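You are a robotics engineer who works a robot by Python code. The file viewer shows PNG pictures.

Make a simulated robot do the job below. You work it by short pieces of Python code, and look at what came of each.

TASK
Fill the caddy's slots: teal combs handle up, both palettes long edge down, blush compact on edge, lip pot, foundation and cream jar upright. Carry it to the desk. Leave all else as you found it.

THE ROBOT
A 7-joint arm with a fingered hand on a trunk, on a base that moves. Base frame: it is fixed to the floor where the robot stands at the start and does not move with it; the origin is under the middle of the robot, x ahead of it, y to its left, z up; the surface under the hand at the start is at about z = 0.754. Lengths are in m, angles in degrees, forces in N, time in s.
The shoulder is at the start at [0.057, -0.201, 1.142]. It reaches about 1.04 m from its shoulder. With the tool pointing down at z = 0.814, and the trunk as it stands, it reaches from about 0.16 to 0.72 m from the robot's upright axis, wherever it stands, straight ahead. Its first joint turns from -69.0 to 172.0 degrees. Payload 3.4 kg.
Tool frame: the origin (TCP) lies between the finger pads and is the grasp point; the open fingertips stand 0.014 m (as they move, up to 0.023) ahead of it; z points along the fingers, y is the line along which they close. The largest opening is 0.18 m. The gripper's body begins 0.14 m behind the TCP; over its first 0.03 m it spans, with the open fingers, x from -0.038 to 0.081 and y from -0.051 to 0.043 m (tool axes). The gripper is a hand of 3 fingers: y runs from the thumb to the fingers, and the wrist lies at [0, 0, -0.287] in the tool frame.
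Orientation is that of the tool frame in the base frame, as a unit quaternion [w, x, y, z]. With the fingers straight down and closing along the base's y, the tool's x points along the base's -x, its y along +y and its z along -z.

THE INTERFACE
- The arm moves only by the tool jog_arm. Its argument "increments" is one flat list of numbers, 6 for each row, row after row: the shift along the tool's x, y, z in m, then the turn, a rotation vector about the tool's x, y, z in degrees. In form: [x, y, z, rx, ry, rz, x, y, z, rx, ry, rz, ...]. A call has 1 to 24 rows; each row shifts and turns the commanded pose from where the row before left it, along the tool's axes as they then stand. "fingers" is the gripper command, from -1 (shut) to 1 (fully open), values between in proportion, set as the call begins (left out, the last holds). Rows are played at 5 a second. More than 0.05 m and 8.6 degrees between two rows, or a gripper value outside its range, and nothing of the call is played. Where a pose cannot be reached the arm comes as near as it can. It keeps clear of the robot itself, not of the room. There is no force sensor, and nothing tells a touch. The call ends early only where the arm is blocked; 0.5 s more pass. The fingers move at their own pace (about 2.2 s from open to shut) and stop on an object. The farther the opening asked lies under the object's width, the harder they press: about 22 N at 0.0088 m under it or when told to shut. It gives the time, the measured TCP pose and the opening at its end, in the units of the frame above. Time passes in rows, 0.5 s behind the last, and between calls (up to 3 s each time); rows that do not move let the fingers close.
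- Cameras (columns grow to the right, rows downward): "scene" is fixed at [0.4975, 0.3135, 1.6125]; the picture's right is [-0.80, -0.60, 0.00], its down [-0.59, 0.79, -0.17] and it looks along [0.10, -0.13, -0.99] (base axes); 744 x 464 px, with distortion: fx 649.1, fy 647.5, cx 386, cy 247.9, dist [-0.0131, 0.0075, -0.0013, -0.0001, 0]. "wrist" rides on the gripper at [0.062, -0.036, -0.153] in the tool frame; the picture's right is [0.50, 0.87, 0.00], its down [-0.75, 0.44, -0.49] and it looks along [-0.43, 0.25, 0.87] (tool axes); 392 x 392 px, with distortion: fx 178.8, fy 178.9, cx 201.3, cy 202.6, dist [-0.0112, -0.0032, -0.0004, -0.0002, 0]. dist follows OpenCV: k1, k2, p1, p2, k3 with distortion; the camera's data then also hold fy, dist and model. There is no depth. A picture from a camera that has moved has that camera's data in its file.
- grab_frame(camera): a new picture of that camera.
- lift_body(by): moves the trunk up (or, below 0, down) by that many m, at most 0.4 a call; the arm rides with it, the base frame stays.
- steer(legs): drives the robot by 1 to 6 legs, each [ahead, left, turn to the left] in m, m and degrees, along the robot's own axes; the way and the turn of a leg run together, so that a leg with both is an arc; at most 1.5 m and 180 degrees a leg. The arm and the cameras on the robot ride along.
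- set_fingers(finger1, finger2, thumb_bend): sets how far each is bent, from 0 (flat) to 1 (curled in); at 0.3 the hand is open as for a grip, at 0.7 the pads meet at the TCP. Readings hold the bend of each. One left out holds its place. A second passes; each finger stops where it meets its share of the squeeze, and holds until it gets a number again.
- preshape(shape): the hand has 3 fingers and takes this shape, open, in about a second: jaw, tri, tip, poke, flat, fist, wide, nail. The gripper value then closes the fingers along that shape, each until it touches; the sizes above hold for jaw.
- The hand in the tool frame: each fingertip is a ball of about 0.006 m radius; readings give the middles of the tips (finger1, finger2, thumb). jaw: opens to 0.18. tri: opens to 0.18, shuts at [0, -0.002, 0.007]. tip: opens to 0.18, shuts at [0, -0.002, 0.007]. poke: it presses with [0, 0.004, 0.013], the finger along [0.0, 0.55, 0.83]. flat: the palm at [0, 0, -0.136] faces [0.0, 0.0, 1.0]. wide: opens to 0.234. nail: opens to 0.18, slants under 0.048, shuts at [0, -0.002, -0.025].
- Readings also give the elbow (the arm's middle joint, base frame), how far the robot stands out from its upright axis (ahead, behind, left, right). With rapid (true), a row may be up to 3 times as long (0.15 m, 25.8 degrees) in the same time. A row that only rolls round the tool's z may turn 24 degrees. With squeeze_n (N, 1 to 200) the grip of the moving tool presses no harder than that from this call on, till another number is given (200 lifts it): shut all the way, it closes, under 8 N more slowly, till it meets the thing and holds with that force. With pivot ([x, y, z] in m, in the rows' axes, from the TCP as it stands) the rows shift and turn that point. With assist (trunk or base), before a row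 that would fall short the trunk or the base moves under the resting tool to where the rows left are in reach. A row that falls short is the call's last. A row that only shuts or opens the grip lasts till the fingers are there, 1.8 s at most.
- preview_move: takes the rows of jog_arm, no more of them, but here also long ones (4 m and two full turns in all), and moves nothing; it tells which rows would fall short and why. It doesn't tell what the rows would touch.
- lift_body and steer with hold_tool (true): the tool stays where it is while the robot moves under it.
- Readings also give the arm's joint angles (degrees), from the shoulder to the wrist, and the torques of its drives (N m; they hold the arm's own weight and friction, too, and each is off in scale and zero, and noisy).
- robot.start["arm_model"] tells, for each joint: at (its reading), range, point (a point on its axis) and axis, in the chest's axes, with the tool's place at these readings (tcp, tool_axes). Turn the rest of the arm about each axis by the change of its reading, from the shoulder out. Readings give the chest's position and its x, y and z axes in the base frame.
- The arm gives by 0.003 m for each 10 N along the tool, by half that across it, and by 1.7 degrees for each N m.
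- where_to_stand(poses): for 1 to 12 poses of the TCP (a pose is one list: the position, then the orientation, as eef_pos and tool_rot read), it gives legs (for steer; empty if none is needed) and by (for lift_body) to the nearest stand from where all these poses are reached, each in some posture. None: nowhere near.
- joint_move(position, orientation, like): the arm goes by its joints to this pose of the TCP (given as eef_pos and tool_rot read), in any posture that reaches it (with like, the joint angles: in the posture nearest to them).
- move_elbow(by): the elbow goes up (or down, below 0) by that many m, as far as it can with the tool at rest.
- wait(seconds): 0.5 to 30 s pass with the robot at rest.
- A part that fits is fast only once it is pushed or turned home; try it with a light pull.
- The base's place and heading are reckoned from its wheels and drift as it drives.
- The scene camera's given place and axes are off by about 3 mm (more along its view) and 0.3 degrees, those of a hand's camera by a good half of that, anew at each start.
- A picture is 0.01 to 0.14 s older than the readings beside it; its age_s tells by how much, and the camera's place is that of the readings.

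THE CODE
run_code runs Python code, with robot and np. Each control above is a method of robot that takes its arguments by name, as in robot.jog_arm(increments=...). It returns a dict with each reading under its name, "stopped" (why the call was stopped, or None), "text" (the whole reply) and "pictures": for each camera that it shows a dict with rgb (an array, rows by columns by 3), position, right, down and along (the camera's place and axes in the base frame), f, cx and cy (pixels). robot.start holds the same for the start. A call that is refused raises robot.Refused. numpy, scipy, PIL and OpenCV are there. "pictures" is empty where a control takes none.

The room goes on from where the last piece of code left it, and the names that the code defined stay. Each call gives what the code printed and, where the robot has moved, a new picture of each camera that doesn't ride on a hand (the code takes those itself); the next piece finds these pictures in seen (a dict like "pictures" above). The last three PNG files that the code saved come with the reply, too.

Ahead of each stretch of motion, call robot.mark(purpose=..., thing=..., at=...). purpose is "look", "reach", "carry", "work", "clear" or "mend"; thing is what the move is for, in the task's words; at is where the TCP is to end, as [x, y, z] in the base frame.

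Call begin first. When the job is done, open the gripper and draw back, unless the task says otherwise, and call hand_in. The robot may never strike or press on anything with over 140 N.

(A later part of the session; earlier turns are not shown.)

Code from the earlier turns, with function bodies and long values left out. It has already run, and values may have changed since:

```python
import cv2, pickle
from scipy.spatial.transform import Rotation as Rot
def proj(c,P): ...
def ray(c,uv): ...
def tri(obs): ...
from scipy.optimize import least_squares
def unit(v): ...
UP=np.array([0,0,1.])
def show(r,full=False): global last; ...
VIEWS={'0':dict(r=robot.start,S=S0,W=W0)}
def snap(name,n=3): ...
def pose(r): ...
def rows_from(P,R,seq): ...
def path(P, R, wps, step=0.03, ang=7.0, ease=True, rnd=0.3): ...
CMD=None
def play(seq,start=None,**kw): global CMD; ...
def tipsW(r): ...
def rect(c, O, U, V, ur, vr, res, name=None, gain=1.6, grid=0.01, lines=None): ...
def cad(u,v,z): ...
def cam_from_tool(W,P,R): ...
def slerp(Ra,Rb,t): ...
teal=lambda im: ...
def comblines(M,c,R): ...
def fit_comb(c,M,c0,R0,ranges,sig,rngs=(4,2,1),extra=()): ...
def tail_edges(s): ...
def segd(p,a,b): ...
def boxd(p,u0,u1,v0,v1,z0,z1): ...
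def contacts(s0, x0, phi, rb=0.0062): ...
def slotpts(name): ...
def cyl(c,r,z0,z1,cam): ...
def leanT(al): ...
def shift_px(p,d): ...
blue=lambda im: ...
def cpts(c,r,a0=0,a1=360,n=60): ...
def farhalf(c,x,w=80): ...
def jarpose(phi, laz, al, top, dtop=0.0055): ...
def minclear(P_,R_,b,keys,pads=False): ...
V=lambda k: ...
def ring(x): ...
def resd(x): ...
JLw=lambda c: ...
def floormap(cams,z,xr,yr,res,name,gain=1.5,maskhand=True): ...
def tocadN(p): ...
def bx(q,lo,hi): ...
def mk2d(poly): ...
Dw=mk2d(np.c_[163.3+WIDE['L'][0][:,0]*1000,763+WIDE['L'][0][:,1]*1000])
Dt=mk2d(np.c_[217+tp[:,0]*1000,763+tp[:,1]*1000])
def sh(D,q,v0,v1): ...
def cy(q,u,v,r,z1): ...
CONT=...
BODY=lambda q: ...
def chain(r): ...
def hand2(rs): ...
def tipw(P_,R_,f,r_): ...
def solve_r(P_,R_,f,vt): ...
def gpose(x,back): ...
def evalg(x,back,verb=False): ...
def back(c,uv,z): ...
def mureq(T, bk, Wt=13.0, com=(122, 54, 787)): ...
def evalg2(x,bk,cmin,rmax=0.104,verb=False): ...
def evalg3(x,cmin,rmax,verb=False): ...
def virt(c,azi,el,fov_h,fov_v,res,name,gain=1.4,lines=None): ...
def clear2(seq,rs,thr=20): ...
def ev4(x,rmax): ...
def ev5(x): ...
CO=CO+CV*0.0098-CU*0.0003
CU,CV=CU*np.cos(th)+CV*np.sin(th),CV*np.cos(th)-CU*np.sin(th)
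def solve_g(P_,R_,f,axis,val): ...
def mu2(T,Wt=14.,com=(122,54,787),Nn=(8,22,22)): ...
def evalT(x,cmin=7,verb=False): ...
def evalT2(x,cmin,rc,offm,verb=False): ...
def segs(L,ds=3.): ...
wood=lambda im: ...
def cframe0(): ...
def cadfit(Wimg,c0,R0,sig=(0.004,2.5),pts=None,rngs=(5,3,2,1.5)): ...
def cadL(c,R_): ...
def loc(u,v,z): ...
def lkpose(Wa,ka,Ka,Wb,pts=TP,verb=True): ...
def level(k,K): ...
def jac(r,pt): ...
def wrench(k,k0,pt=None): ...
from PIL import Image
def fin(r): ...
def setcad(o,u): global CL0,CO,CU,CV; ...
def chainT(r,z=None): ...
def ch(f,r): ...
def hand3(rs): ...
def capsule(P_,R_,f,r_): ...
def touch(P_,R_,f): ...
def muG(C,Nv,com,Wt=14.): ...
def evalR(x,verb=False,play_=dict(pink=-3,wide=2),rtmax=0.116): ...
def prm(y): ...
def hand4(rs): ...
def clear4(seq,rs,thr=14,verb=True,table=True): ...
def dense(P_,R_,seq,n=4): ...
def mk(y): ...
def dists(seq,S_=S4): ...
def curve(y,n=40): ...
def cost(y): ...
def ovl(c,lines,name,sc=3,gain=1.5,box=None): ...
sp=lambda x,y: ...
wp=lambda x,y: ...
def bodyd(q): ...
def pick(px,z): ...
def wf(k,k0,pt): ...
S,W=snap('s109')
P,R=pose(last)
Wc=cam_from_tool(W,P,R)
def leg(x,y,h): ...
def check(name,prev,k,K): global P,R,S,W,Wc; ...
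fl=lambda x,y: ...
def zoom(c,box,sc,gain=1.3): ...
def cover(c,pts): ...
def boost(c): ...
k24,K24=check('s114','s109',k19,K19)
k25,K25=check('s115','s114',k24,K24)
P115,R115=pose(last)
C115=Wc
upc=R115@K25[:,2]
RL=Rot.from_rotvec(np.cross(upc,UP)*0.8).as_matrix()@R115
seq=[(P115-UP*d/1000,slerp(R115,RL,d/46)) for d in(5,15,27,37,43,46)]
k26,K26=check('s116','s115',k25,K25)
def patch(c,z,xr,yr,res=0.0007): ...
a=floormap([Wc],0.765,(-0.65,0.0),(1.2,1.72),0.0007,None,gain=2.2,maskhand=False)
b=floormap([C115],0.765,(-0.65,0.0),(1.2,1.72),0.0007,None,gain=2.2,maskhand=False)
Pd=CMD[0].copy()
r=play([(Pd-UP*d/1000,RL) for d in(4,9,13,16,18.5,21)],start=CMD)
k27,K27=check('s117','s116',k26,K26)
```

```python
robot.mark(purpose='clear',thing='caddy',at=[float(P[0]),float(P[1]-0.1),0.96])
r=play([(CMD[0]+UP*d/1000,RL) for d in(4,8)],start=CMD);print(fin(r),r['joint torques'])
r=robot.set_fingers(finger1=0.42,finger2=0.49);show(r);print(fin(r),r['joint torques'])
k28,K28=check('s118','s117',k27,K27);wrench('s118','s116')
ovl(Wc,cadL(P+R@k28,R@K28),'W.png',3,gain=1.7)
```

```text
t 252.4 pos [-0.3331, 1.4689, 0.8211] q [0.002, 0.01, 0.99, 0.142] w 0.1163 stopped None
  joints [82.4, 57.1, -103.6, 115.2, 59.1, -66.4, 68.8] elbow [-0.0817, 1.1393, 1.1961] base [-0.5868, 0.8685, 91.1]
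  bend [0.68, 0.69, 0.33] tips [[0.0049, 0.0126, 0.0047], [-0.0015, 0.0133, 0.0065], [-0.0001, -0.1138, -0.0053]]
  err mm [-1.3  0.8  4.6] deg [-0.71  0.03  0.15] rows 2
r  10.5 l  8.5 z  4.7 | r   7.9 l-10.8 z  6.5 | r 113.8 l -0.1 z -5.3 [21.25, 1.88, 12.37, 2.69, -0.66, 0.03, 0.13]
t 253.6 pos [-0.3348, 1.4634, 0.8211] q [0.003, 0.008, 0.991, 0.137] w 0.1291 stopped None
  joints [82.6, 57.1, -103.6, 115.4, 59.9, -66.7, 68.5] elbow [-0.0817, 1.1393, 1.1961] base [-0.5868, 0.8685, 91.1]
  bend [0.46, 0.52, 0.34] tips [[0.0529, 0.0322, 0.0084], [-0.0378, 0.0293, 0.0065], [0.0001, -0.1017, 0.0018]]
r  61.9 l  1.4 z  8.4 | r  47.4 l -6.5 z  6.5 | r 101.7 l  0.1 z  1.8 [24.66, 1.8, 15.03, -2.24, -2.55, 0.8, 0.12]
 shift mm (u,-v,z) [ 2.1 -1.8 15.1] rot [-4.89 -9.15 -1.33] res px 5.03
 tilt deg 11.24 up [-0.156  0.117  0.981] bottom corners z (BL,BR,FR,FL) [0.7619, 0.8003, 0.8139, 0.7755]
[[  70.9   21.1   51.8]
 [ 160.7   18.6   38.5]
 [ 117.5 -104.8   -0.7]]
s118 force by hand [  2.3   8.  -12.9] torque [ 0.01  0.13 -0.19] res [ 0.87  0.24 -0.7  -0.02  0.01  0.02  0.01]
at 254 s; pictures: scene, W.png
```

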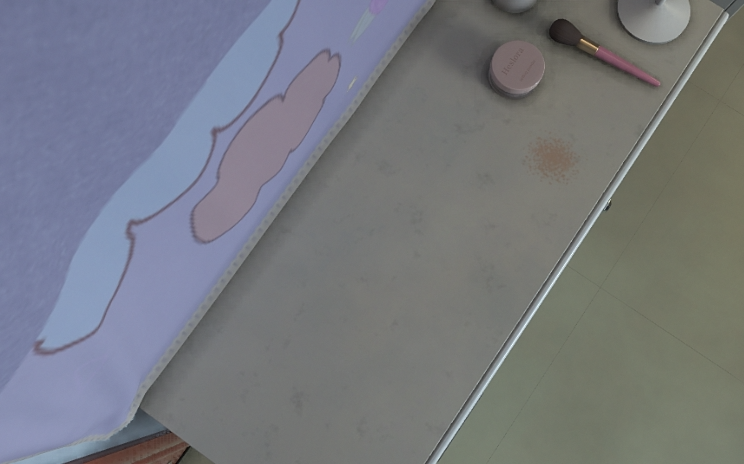

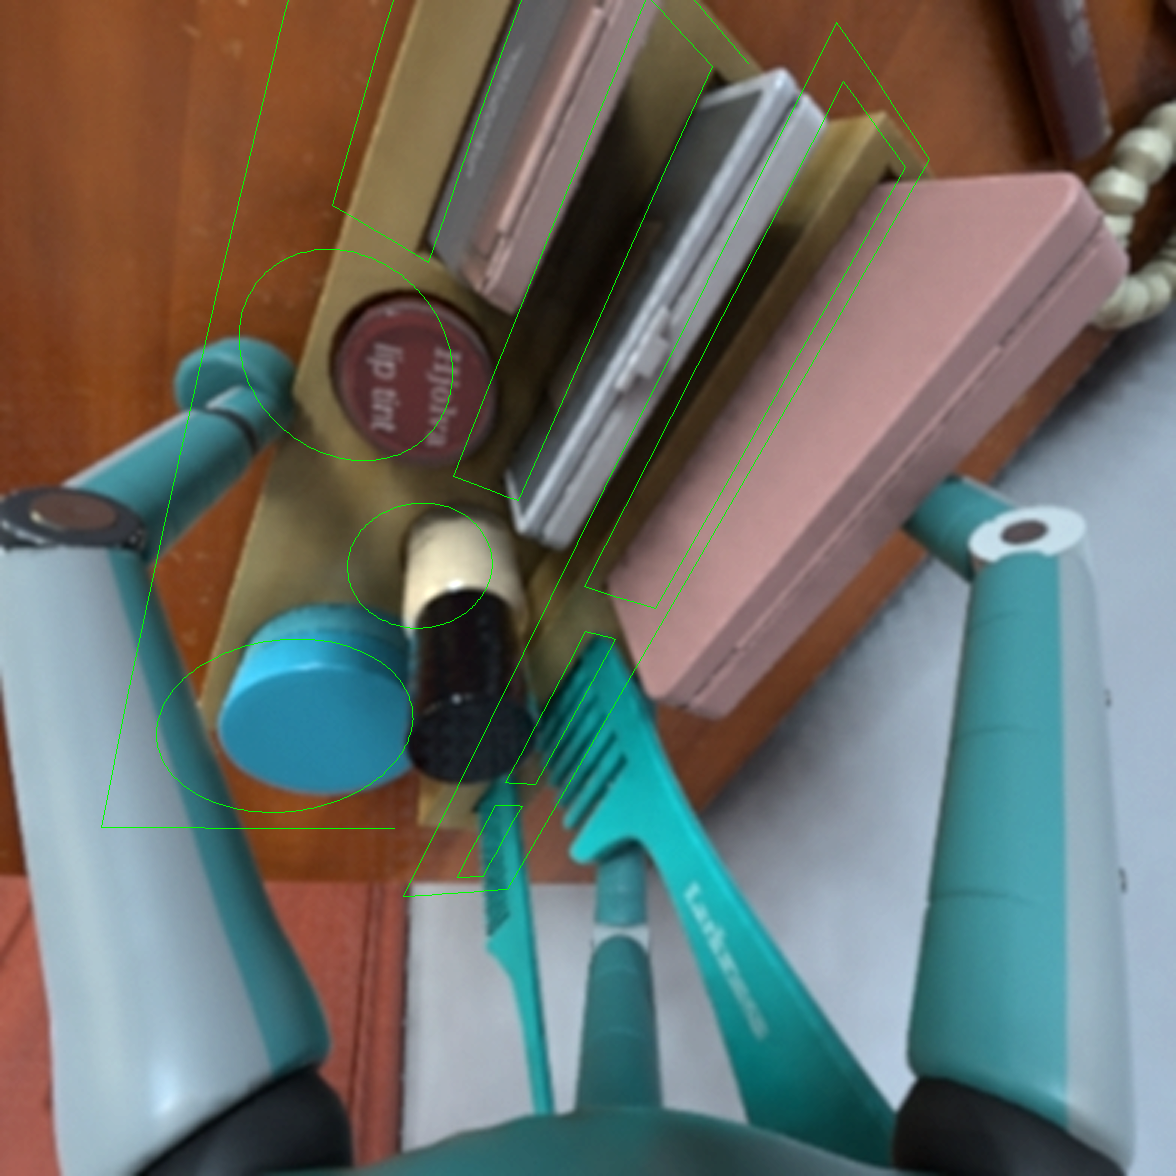

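```python
ZD=0.770;DZ=ZD-0.755
def lp(u,v,z): return np.array([u,-v,z-755])/1000
obs=[(lp(0,38,816.5),wp(886,113)),(lp(242.6,38,816.5),wp(419,822)),(lp(242.6,117.5,789),wp(197,720))]
lines=[((lp(0,117.5,789),lp(242.6,117.5,789)),[wp(410,0),wp(345,205),wp(250,545)]),((lp(0,38,816.5),lp(242.6,38,816.5)),[wp(790,245),wp(700,375),wp(560,590)][:1])]
def fitc(Wc,obs,lines,x0):
    def mk(x): return np.array([x[0],x[1],x[3]]),Rot.from_rotvec([0,0,x[2]]).as_matrix()
    def f(x):
        o,M=mk(x);e=[(proj(Wc,(o+M@p)[None])[0]-q) for p,q in obs[:2]]
        for (a,b),qs in lines:
            for q in qs:
                n=unit(np.cross(o+M@a-Wc['position'],o+M@b-Wc['position']));e.append([ray(Wc,q)[0]@n*179])
        return np.concatenate(e+[[(x[3]-ZD)/0.002]])
    s=least_squares(f,x0);print(s.x.round(4),s.fun.round(1));return mk(s.x)
o_,M_=fitc(Wc,obs,lines[:1],[-0.455,1.488,0,ZD])
ovl(Wc,cadL(o_,M_),'W.png',3,gain=1.7)
setcad(o_,M_[:,0]);print(CO,CU,CV)
def tcd(p): return tocadN(np.atleast_2d(p))-[0,0,DZ*1000]
print('TCP',tcd(P).round(1),'tips',tcd(tipsW(last)).round(1),'ori',(np.degrees(Rot.from_matrix(R@gpose([0]*6,False)[1].T).as_rotvec())@np.c_[CU,CV,UP]).round(1))
ims=[]
for v_ in(12,19):
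    I=rect(Wc,cad(0,v_,1.0+DZ),CU,-UP,(0.09,0.25),(0,0.2),0.00022,None,gain=1.4);im=np.array(I.convert('RGB'))
    for D in(Dw,Dt):
        cs,_=cv2.findContours((D<0.6).astype(np.uint8),cv2.RETR_EXTERNAL,cv2.CHAIN_APPROX_NONE)
        for c in cs:
            c=c[:,0].astype(float);cv2.polylines(im,[np.c_[(c[:,0]-90)/0.22,(1000-(c[:,1]+700))/0.22].astype(np.int32)],True,(255,0,0),1)
    ims.append(im)
Image.fromarray(np.hstack(ims)).save('S.png')
```

```text
[-0.4522  1.493  -0.044   0.7719] [-1.6 -1.8 -1.4  1.7  2.2  2.1 -0.   0.9]
[-0.4522  1.493   0.    ] [ 0.999 -0.044  0.   ] [-0.044 -0.999  0.   ]
TCP [[118.5  24.4 806.1]] tips [[ 64.8  -7.4 806.6]
 [155.5  -6.6 807.9]
 [121.2 121.8 776.8]] ori [15.7 -0.   1.6]
at 254 s; pictures: W.png, S.png
```

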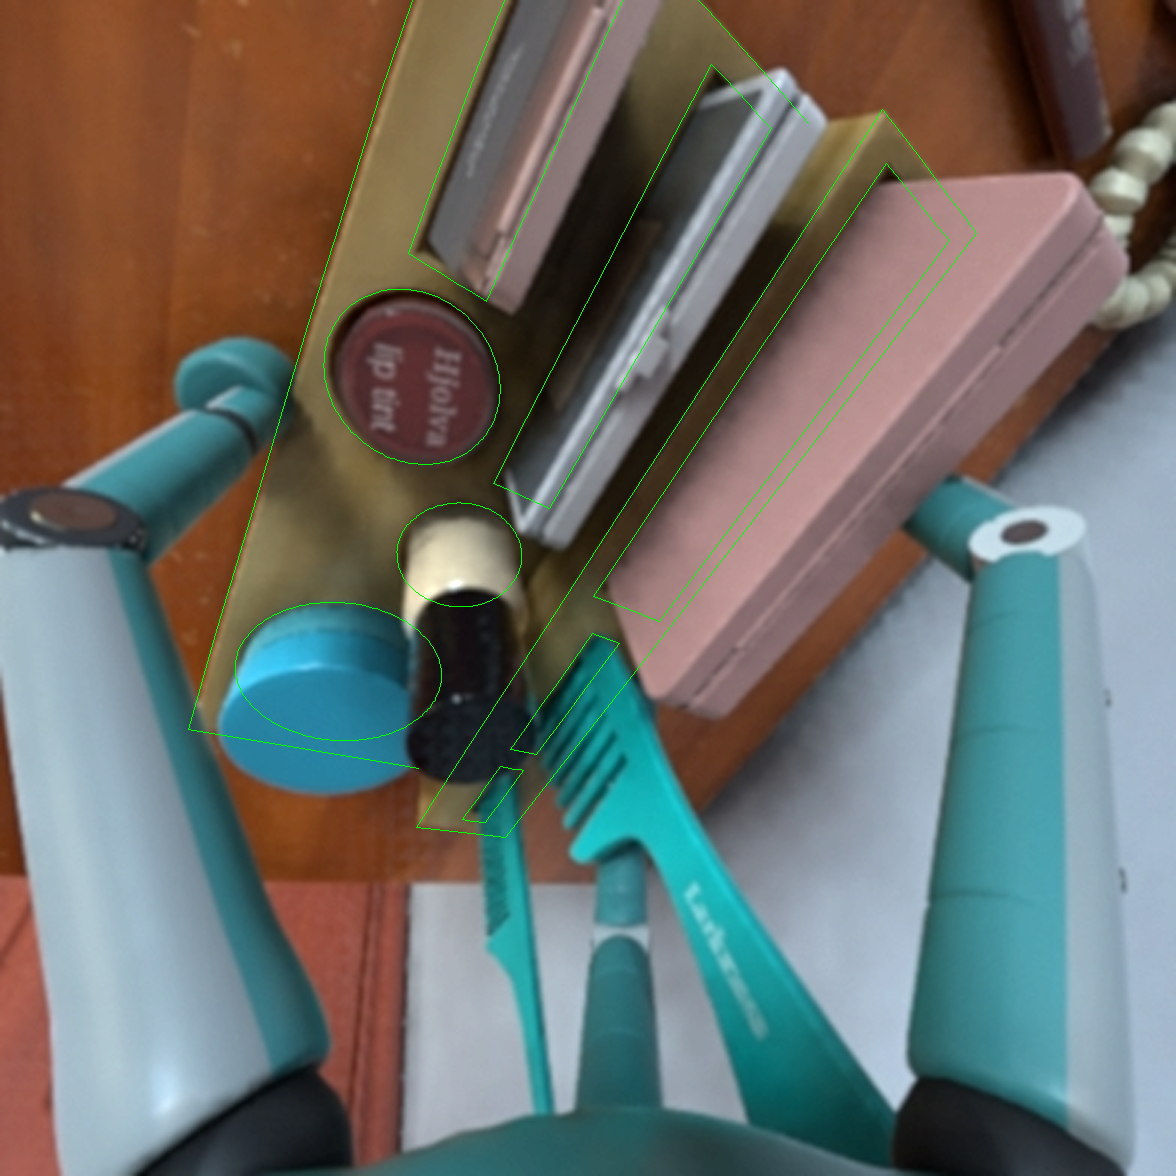

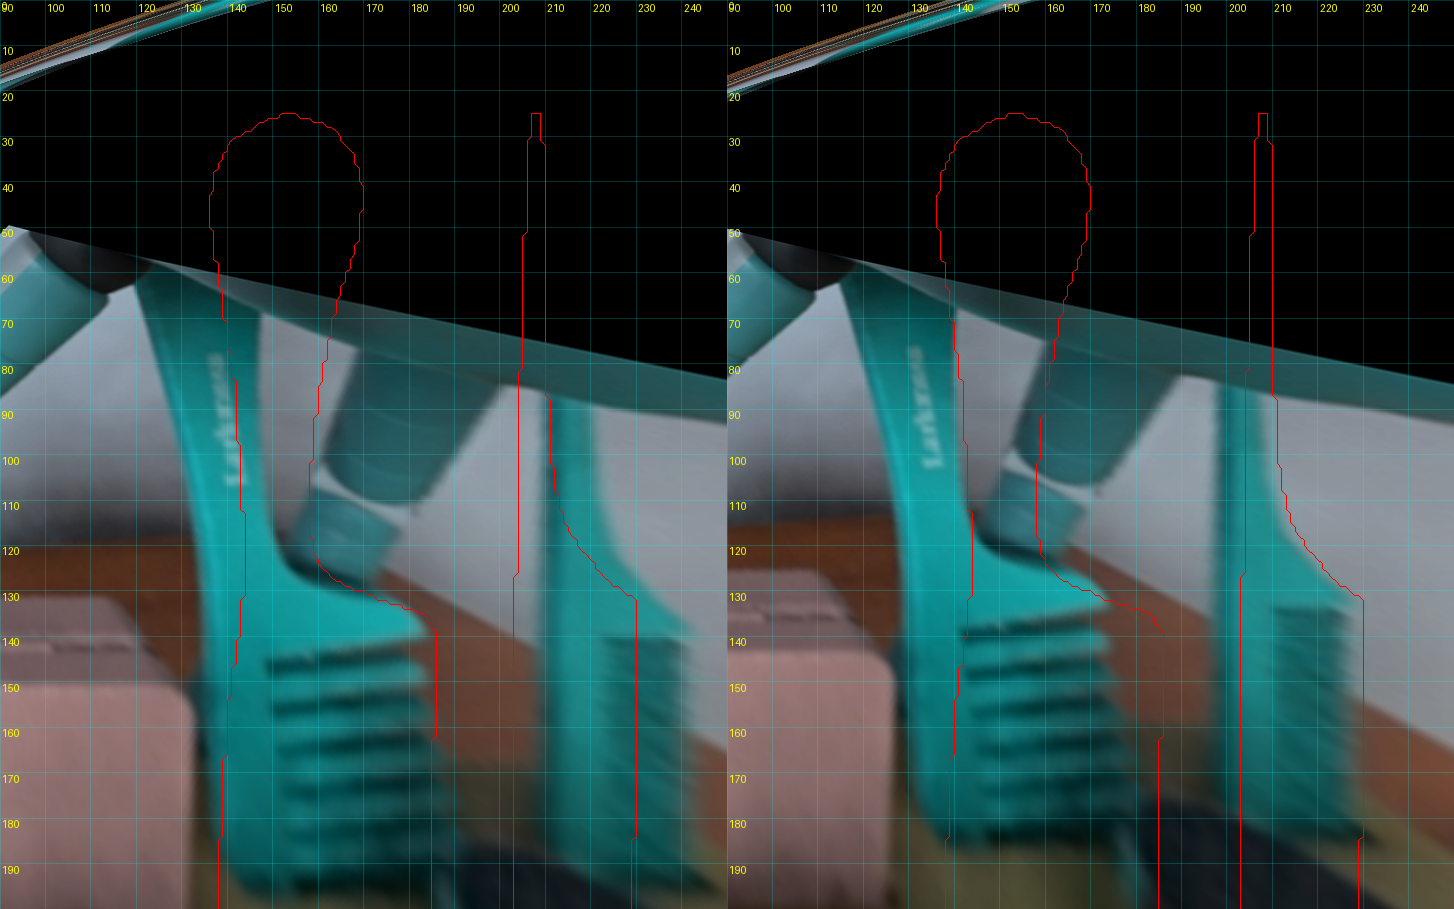

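```python
CONT['wide']=lambda q:sh(Dw,np.c_[q[:,0]+0.115*np.maximum(q[:,2]-800,0),q[:,1:]],11,19)
CONT['tail']=lambda q:sh(Dt,q,13,21)
Pc,Rc=CMD;print('cmd',tcd(Pc).round(1))
wl=[[118,21.5,806,16.5,0,2],[118,23,835,16.5,0,2.5],[119,23,890,16.5,0,2.5],[119,24,950,16.5,0,2.5],[119,26,992,16.5,0,2.5]]
wl_=[gpose(x,False) for x in wl];sq=path(Pc-DZ*UP,Rc,wl_,step=0.03,ang=6)
sq=[(wl_[0][0],wl_[0][1])]+path(*wl_[0],wl_[1:],step=0.03,ang=6)
for rr in([0.065,0.055,0.112],[0.085,0.07,0.116],[0.1,0.09,0.116],[0.116]*3): clear4(dense(*sq[0],sq[1:]),rr,table=False)
seq=[(a+DZ*UP,b) for a,b in sq];seq=[(Pc+(seq[0][0]-Pc)*0.5,slerp(Rc,seq[0][1],0.5))]+seq
print([tcd(a).round(0).tolist() for a,_ in seq]);print(robot.preview_move(increments=rows_from(Pc,Rc,seq))['text'])
```

```text
cmd [[121.3  19.6 801.5]]
{'pink': (-2.0, 0, 'mid0'), 'wide': (2.4, 0, 'palm'), 'body': (-0.2, 1, 'cap1')}
{'pink': (1.7, 0, 'mid0'), 'wide': (2.4, 0, 'palm'), 'tail': (13.5, 4, 'mid1'), 'body': (7.1, 0, 'cap1')}
{'pink': (4.7, 0, 'mid0'), 'wide': (2.4, 0, 'palm'), 'tail': (12.0, 4, 'mid1'), 'body': (10.3, 0, 'dist2')}
{'pink': (10.8, 0, 'mid0'), 'wide': (2.4, 0, 'palm'), 'tail': (7.0, 2, 'mid1'), 'body': (10.3, 0, 'dist2')}
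[[[120.0, 21.0, 804.0]], [[118.0, 22.0, 806.0]], [[118.0, 23.0, 822.0]], [[118.0, 23.0, 848.0]], [[119.0, 23.0, 875.0]], [[119.0, 23.0, 902.0]], [[119.0, 23.0, 928.0]], [[119.0, 24.0, 955.0]], [[119.0, 25.0, 981.0]], [[119.0, 26.0, 992.0]]]
every row is in reach
fingertips at the last pose, as now bent (base frame): [[-0.387, 1.494, 1.008], [-0.297, 1.491, 1.01], [-0.335, 1.364, 0.977]]
at 254 s; pictures: scene
```

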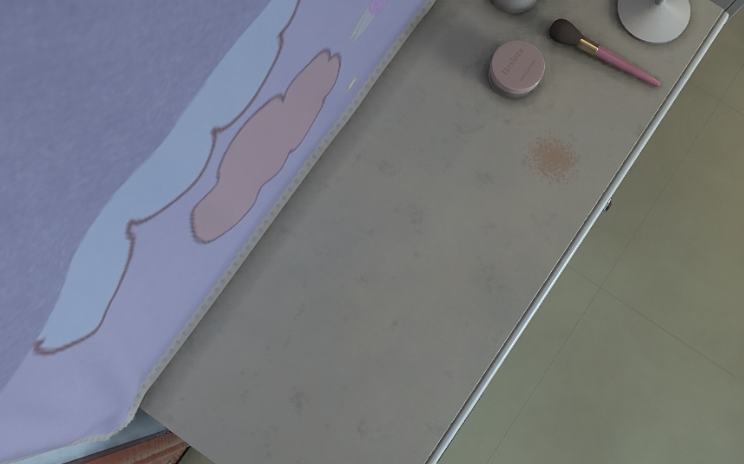

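```python
s1=[(Pc+(seq[1][0]-Pc)*t,slerp(Rc,seq[1][1],t)) for t in(0.15,0.5,1.0)]+[seq[2],(seq[2][0]+UP*0.014,seq[2][1])]
r=play(s1,start=(Pc,Rc),fingers=0.9);print(fin(r),r['joint torques'])
S,W=snap('s119',n=3);P,R=pose(last);Wc=cam_from_tool(W,P,R);print(tcd(P).round(1))
ovl(Wc,cadL(o_,M_),'W.png',3,gain=1.7)
```

```text
t 255.6 pos [-0.3358, 1.4647, 0.8535] q [0.001, 0.004, 0.989, 0.145] w 0.2274 stopped None
  joints [85.5, 58.2, -103.0, 117.9, 61.7, -68.7, 68.1] elbow [-0.0792, 1.1368, 1.2095] base [-0.5868, 0.8686, 91.1]
  bend [0.15, 0.15, 0.31] tips [[0.1025, 0.0585, -0.0074], [-0.1022, 0.0595, -0.0072], [0.0003, -0.1237, -0.0089]]
  err mm [-0.5 -0.6  2.6] deg [ 0.19  0.28 -0.19] rows 5
r 118.0 l -0.6 z -7.4 | r 118.3 l -0.4 z -7.2 | r 123.7 l  0.3 z -8.9 [20.78, 0.36, 12.18, 0.18, -0.87, 0.36, 0.0]
[[117.5  23.2 838.5]]
at 256 s; pictures: scene, W.png
```

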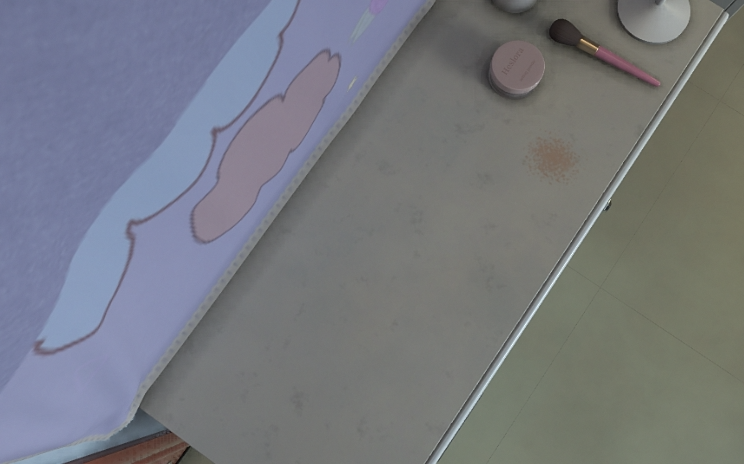

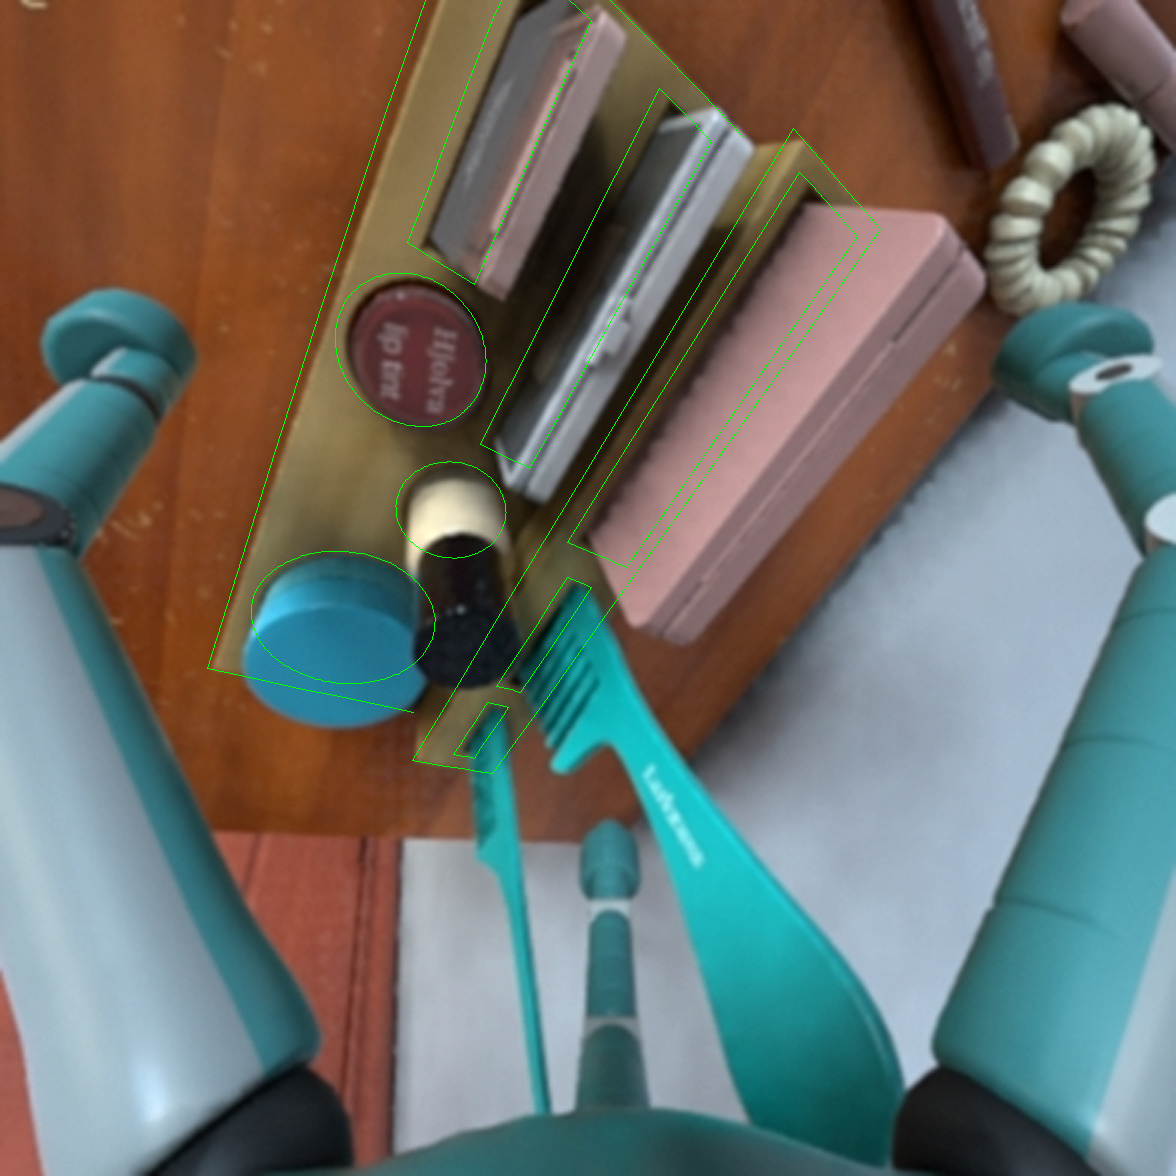

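```python
Pc,Rc=CMD
w=[(cad(118,23.5,0.93),Rc),(cad(118,26,1.0),Rc),(cad(112,70,1.035),Rc),(cad(100,140,1.04),Rc)]
seq=path(Pc,Rc,w,step=0.035,ang=6);clear4([(a-DZ*UP,b) for a,b in dense(Pc,Rc,seq)],[0.118,0.118,0.124],table=False)
t=robot.preview_move(increments=rows_from(Pc,Rc,seq))['text'];print(t)
if t.startswith('every row'):
    robot.mark(purpose='clear',thing='caddy',at=[float(x) for x in seq[-1][0]])
    r=play(seq,start=(Pc,Rc));print(fin(r))
    S,W=snap('s120',n=5);P,R=pose(last);Wc=cam_from_tool(W,P,R)
    ovl(Wc,[],'W.png',3,gain=1.6)
```

```text
{'wide': (9.8, 0, 'prox1'), 'tail': (7.2, 1, 'mid1')}
every row is in reach
fingertips at the last pose, as now bent (base frame): [[-0.461, 1.403, 1.063], [-0.257, 1.402, 1.064], [-0.359, 1.226, 1.013]]
t 258.2 pos [-0.3594, 1.3482, 1.0401] q [0.003, 0.0, 0.989, 0.146] w 0.2218 stopped None
  joints [101.9, 67.2, -90.8, 142.3, 82.6, -88.6, 76.1] elbow [-0.0492, 1.0828, 1.2779] base [-0.5868, 0.8686, 91.1]
  bend [0.15, 0.15, 0.33] tips [[0.1025, 0.0585, -0.0074], [-0.1022, 0.0595, -0.0072], [0.0, -0.116, -0.0072]]
  err mm [-1.  -0.6  0.1] deg [ 0.3  -0.02  0.23] rows 9
r 118.0 l -0.6 z -7.4 | r 118.3 l -0.4 z -7.2 | r 116.0 l  0.0 z -7.2
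at 258 s; pictures: scene, W.png
```

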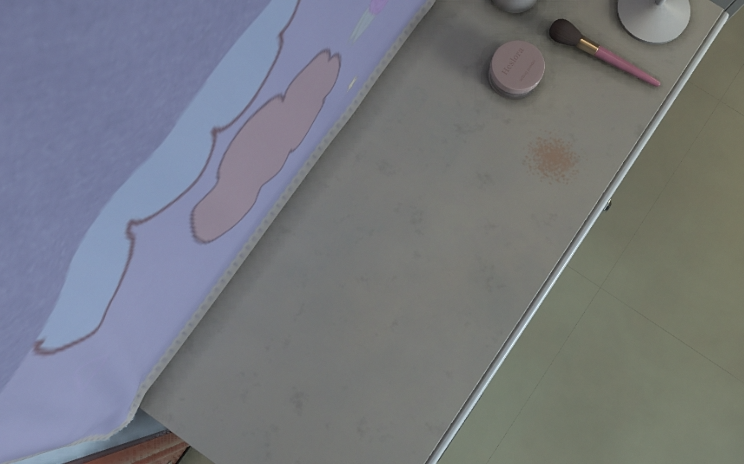

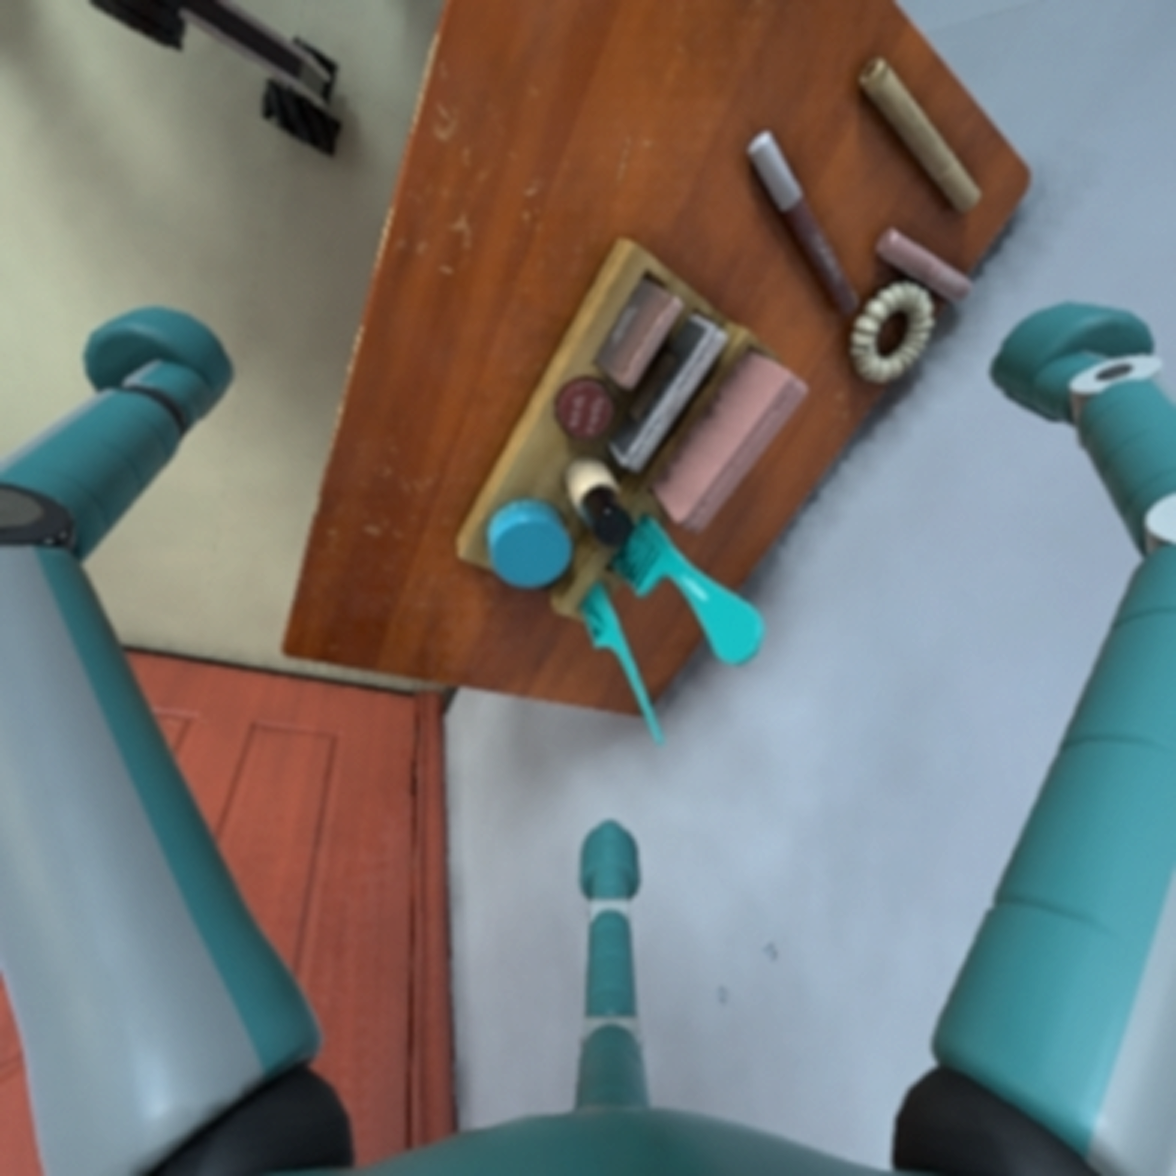

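```python
C120=Wc;C119=cam_from_tool(VIEWS['s119']['W'],*pose(VIEWS['s119']['r']))
C96=cam_from_tool(VIEWS['s96']['W'],*pose(VIEWS['s96']['r']))
for nm,a_,b_ in(('wide head tooth',(556,771),(640,593)),('tail shoulder',(480,860),(596,646)),('logo mid',(674,815),(694,593))):
    t=tri([(C119,wp(*a_)),(C120,wp(*b_))]);print(nm,tcd(t[0]).round(1),t[1])
ims=[]
for v_ in(10,17):
    I=rect(C120,cad(0,v_,1.0+DZ),CU,-UP,(0.0,0.26),(0,0.24),0.00035,None,gain=1.4);im=np.array(I.convert('RGB'))
    for D in(Dw,Dt):
        cs,_=cv2.findContours((D<0.6).astype(np.uint8),cv2.RETR_EXTERNAL,cv2.CHAIN_APPROX_NONE)
        for c in cs:
            c=c[:,0].astype(float);cv2.polylines(im,[np.c_[(c[:,0])/0.35,(1000-(c[:,1]+700))/0.35].astype(np.int32)],True,(255,0,0),1)
    ims.append(im)
Image.fromarray(np.hstack(ims)).save('W.png')
Image.fromarray(np.hstack([VIEWS['0']['S']['rgb'],S['rgb']])).save('S.png')
```

```text
wide head tooth [[172.7  16.6 872.4]] [array([0.4, 0.2]), array([-0.2, -0.1])]
tail shoulder [[228.4  16.9 869.4]] [array([-0.2, -0.1]), array([0.1, 0.1])]
logo mid [[142.4   6.5 906.6]] [array([0.1, 0. ]), array([-0.1, -0. ])]
at 258 s; pictures: W.png, S.png
```

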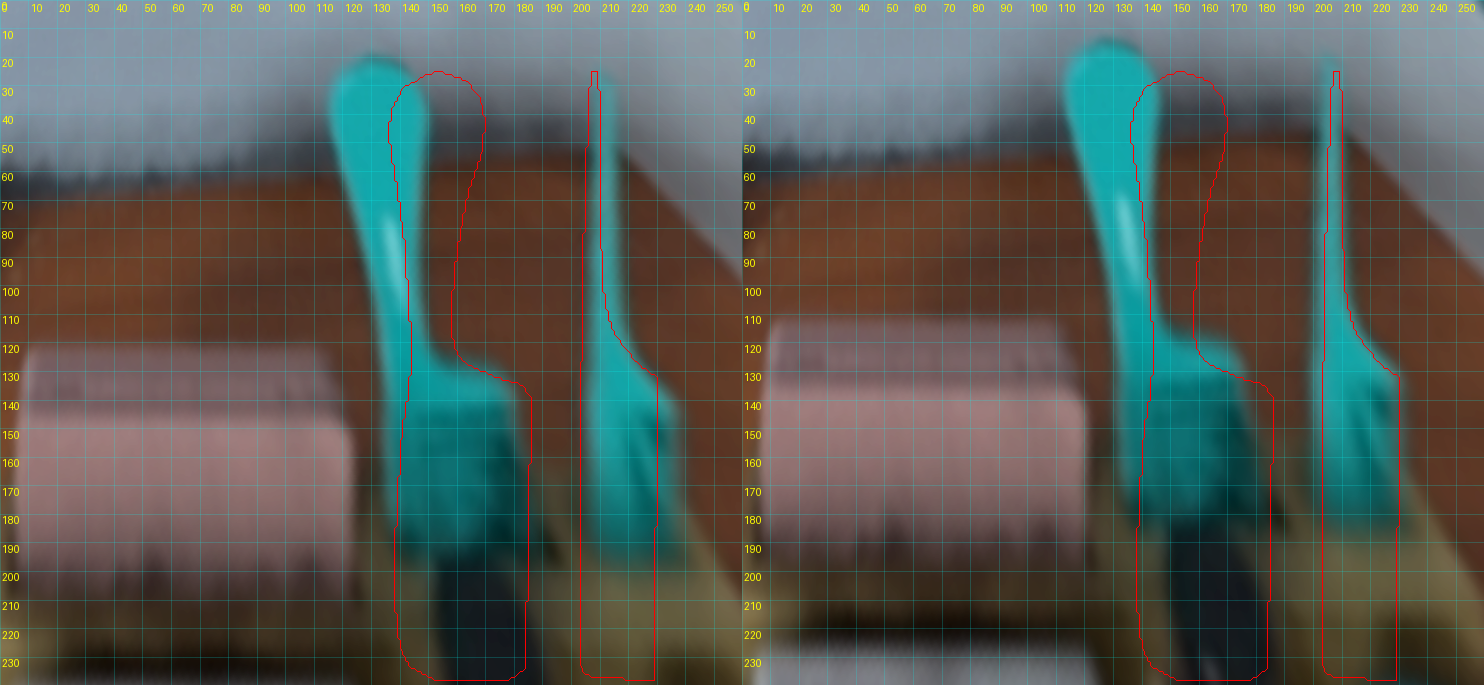

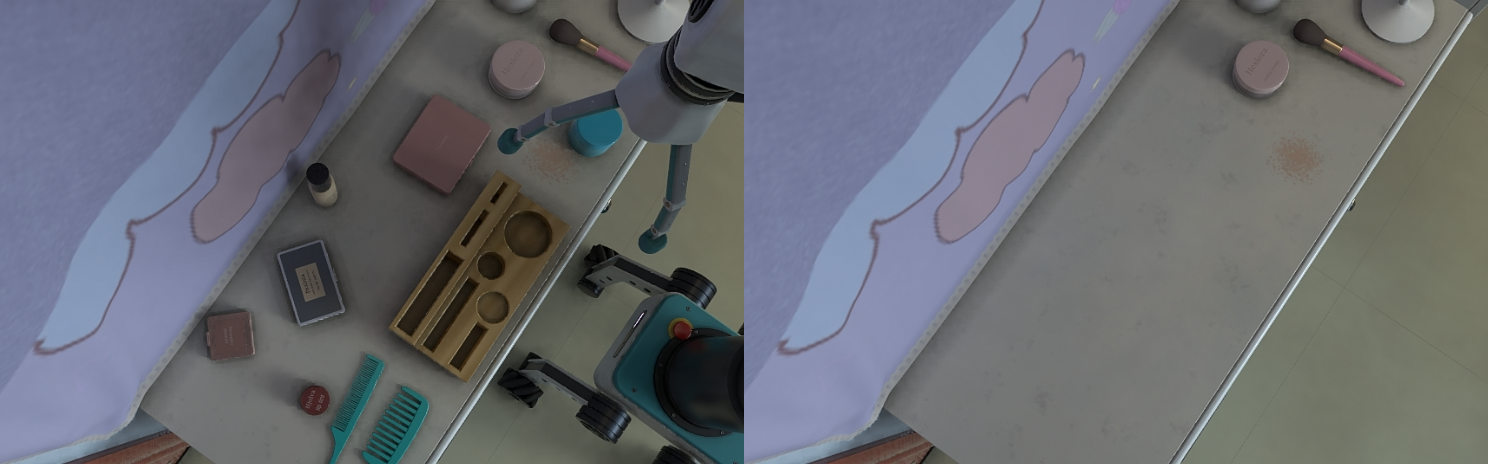

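Request:
hand_in()

```text
Handed in.
```

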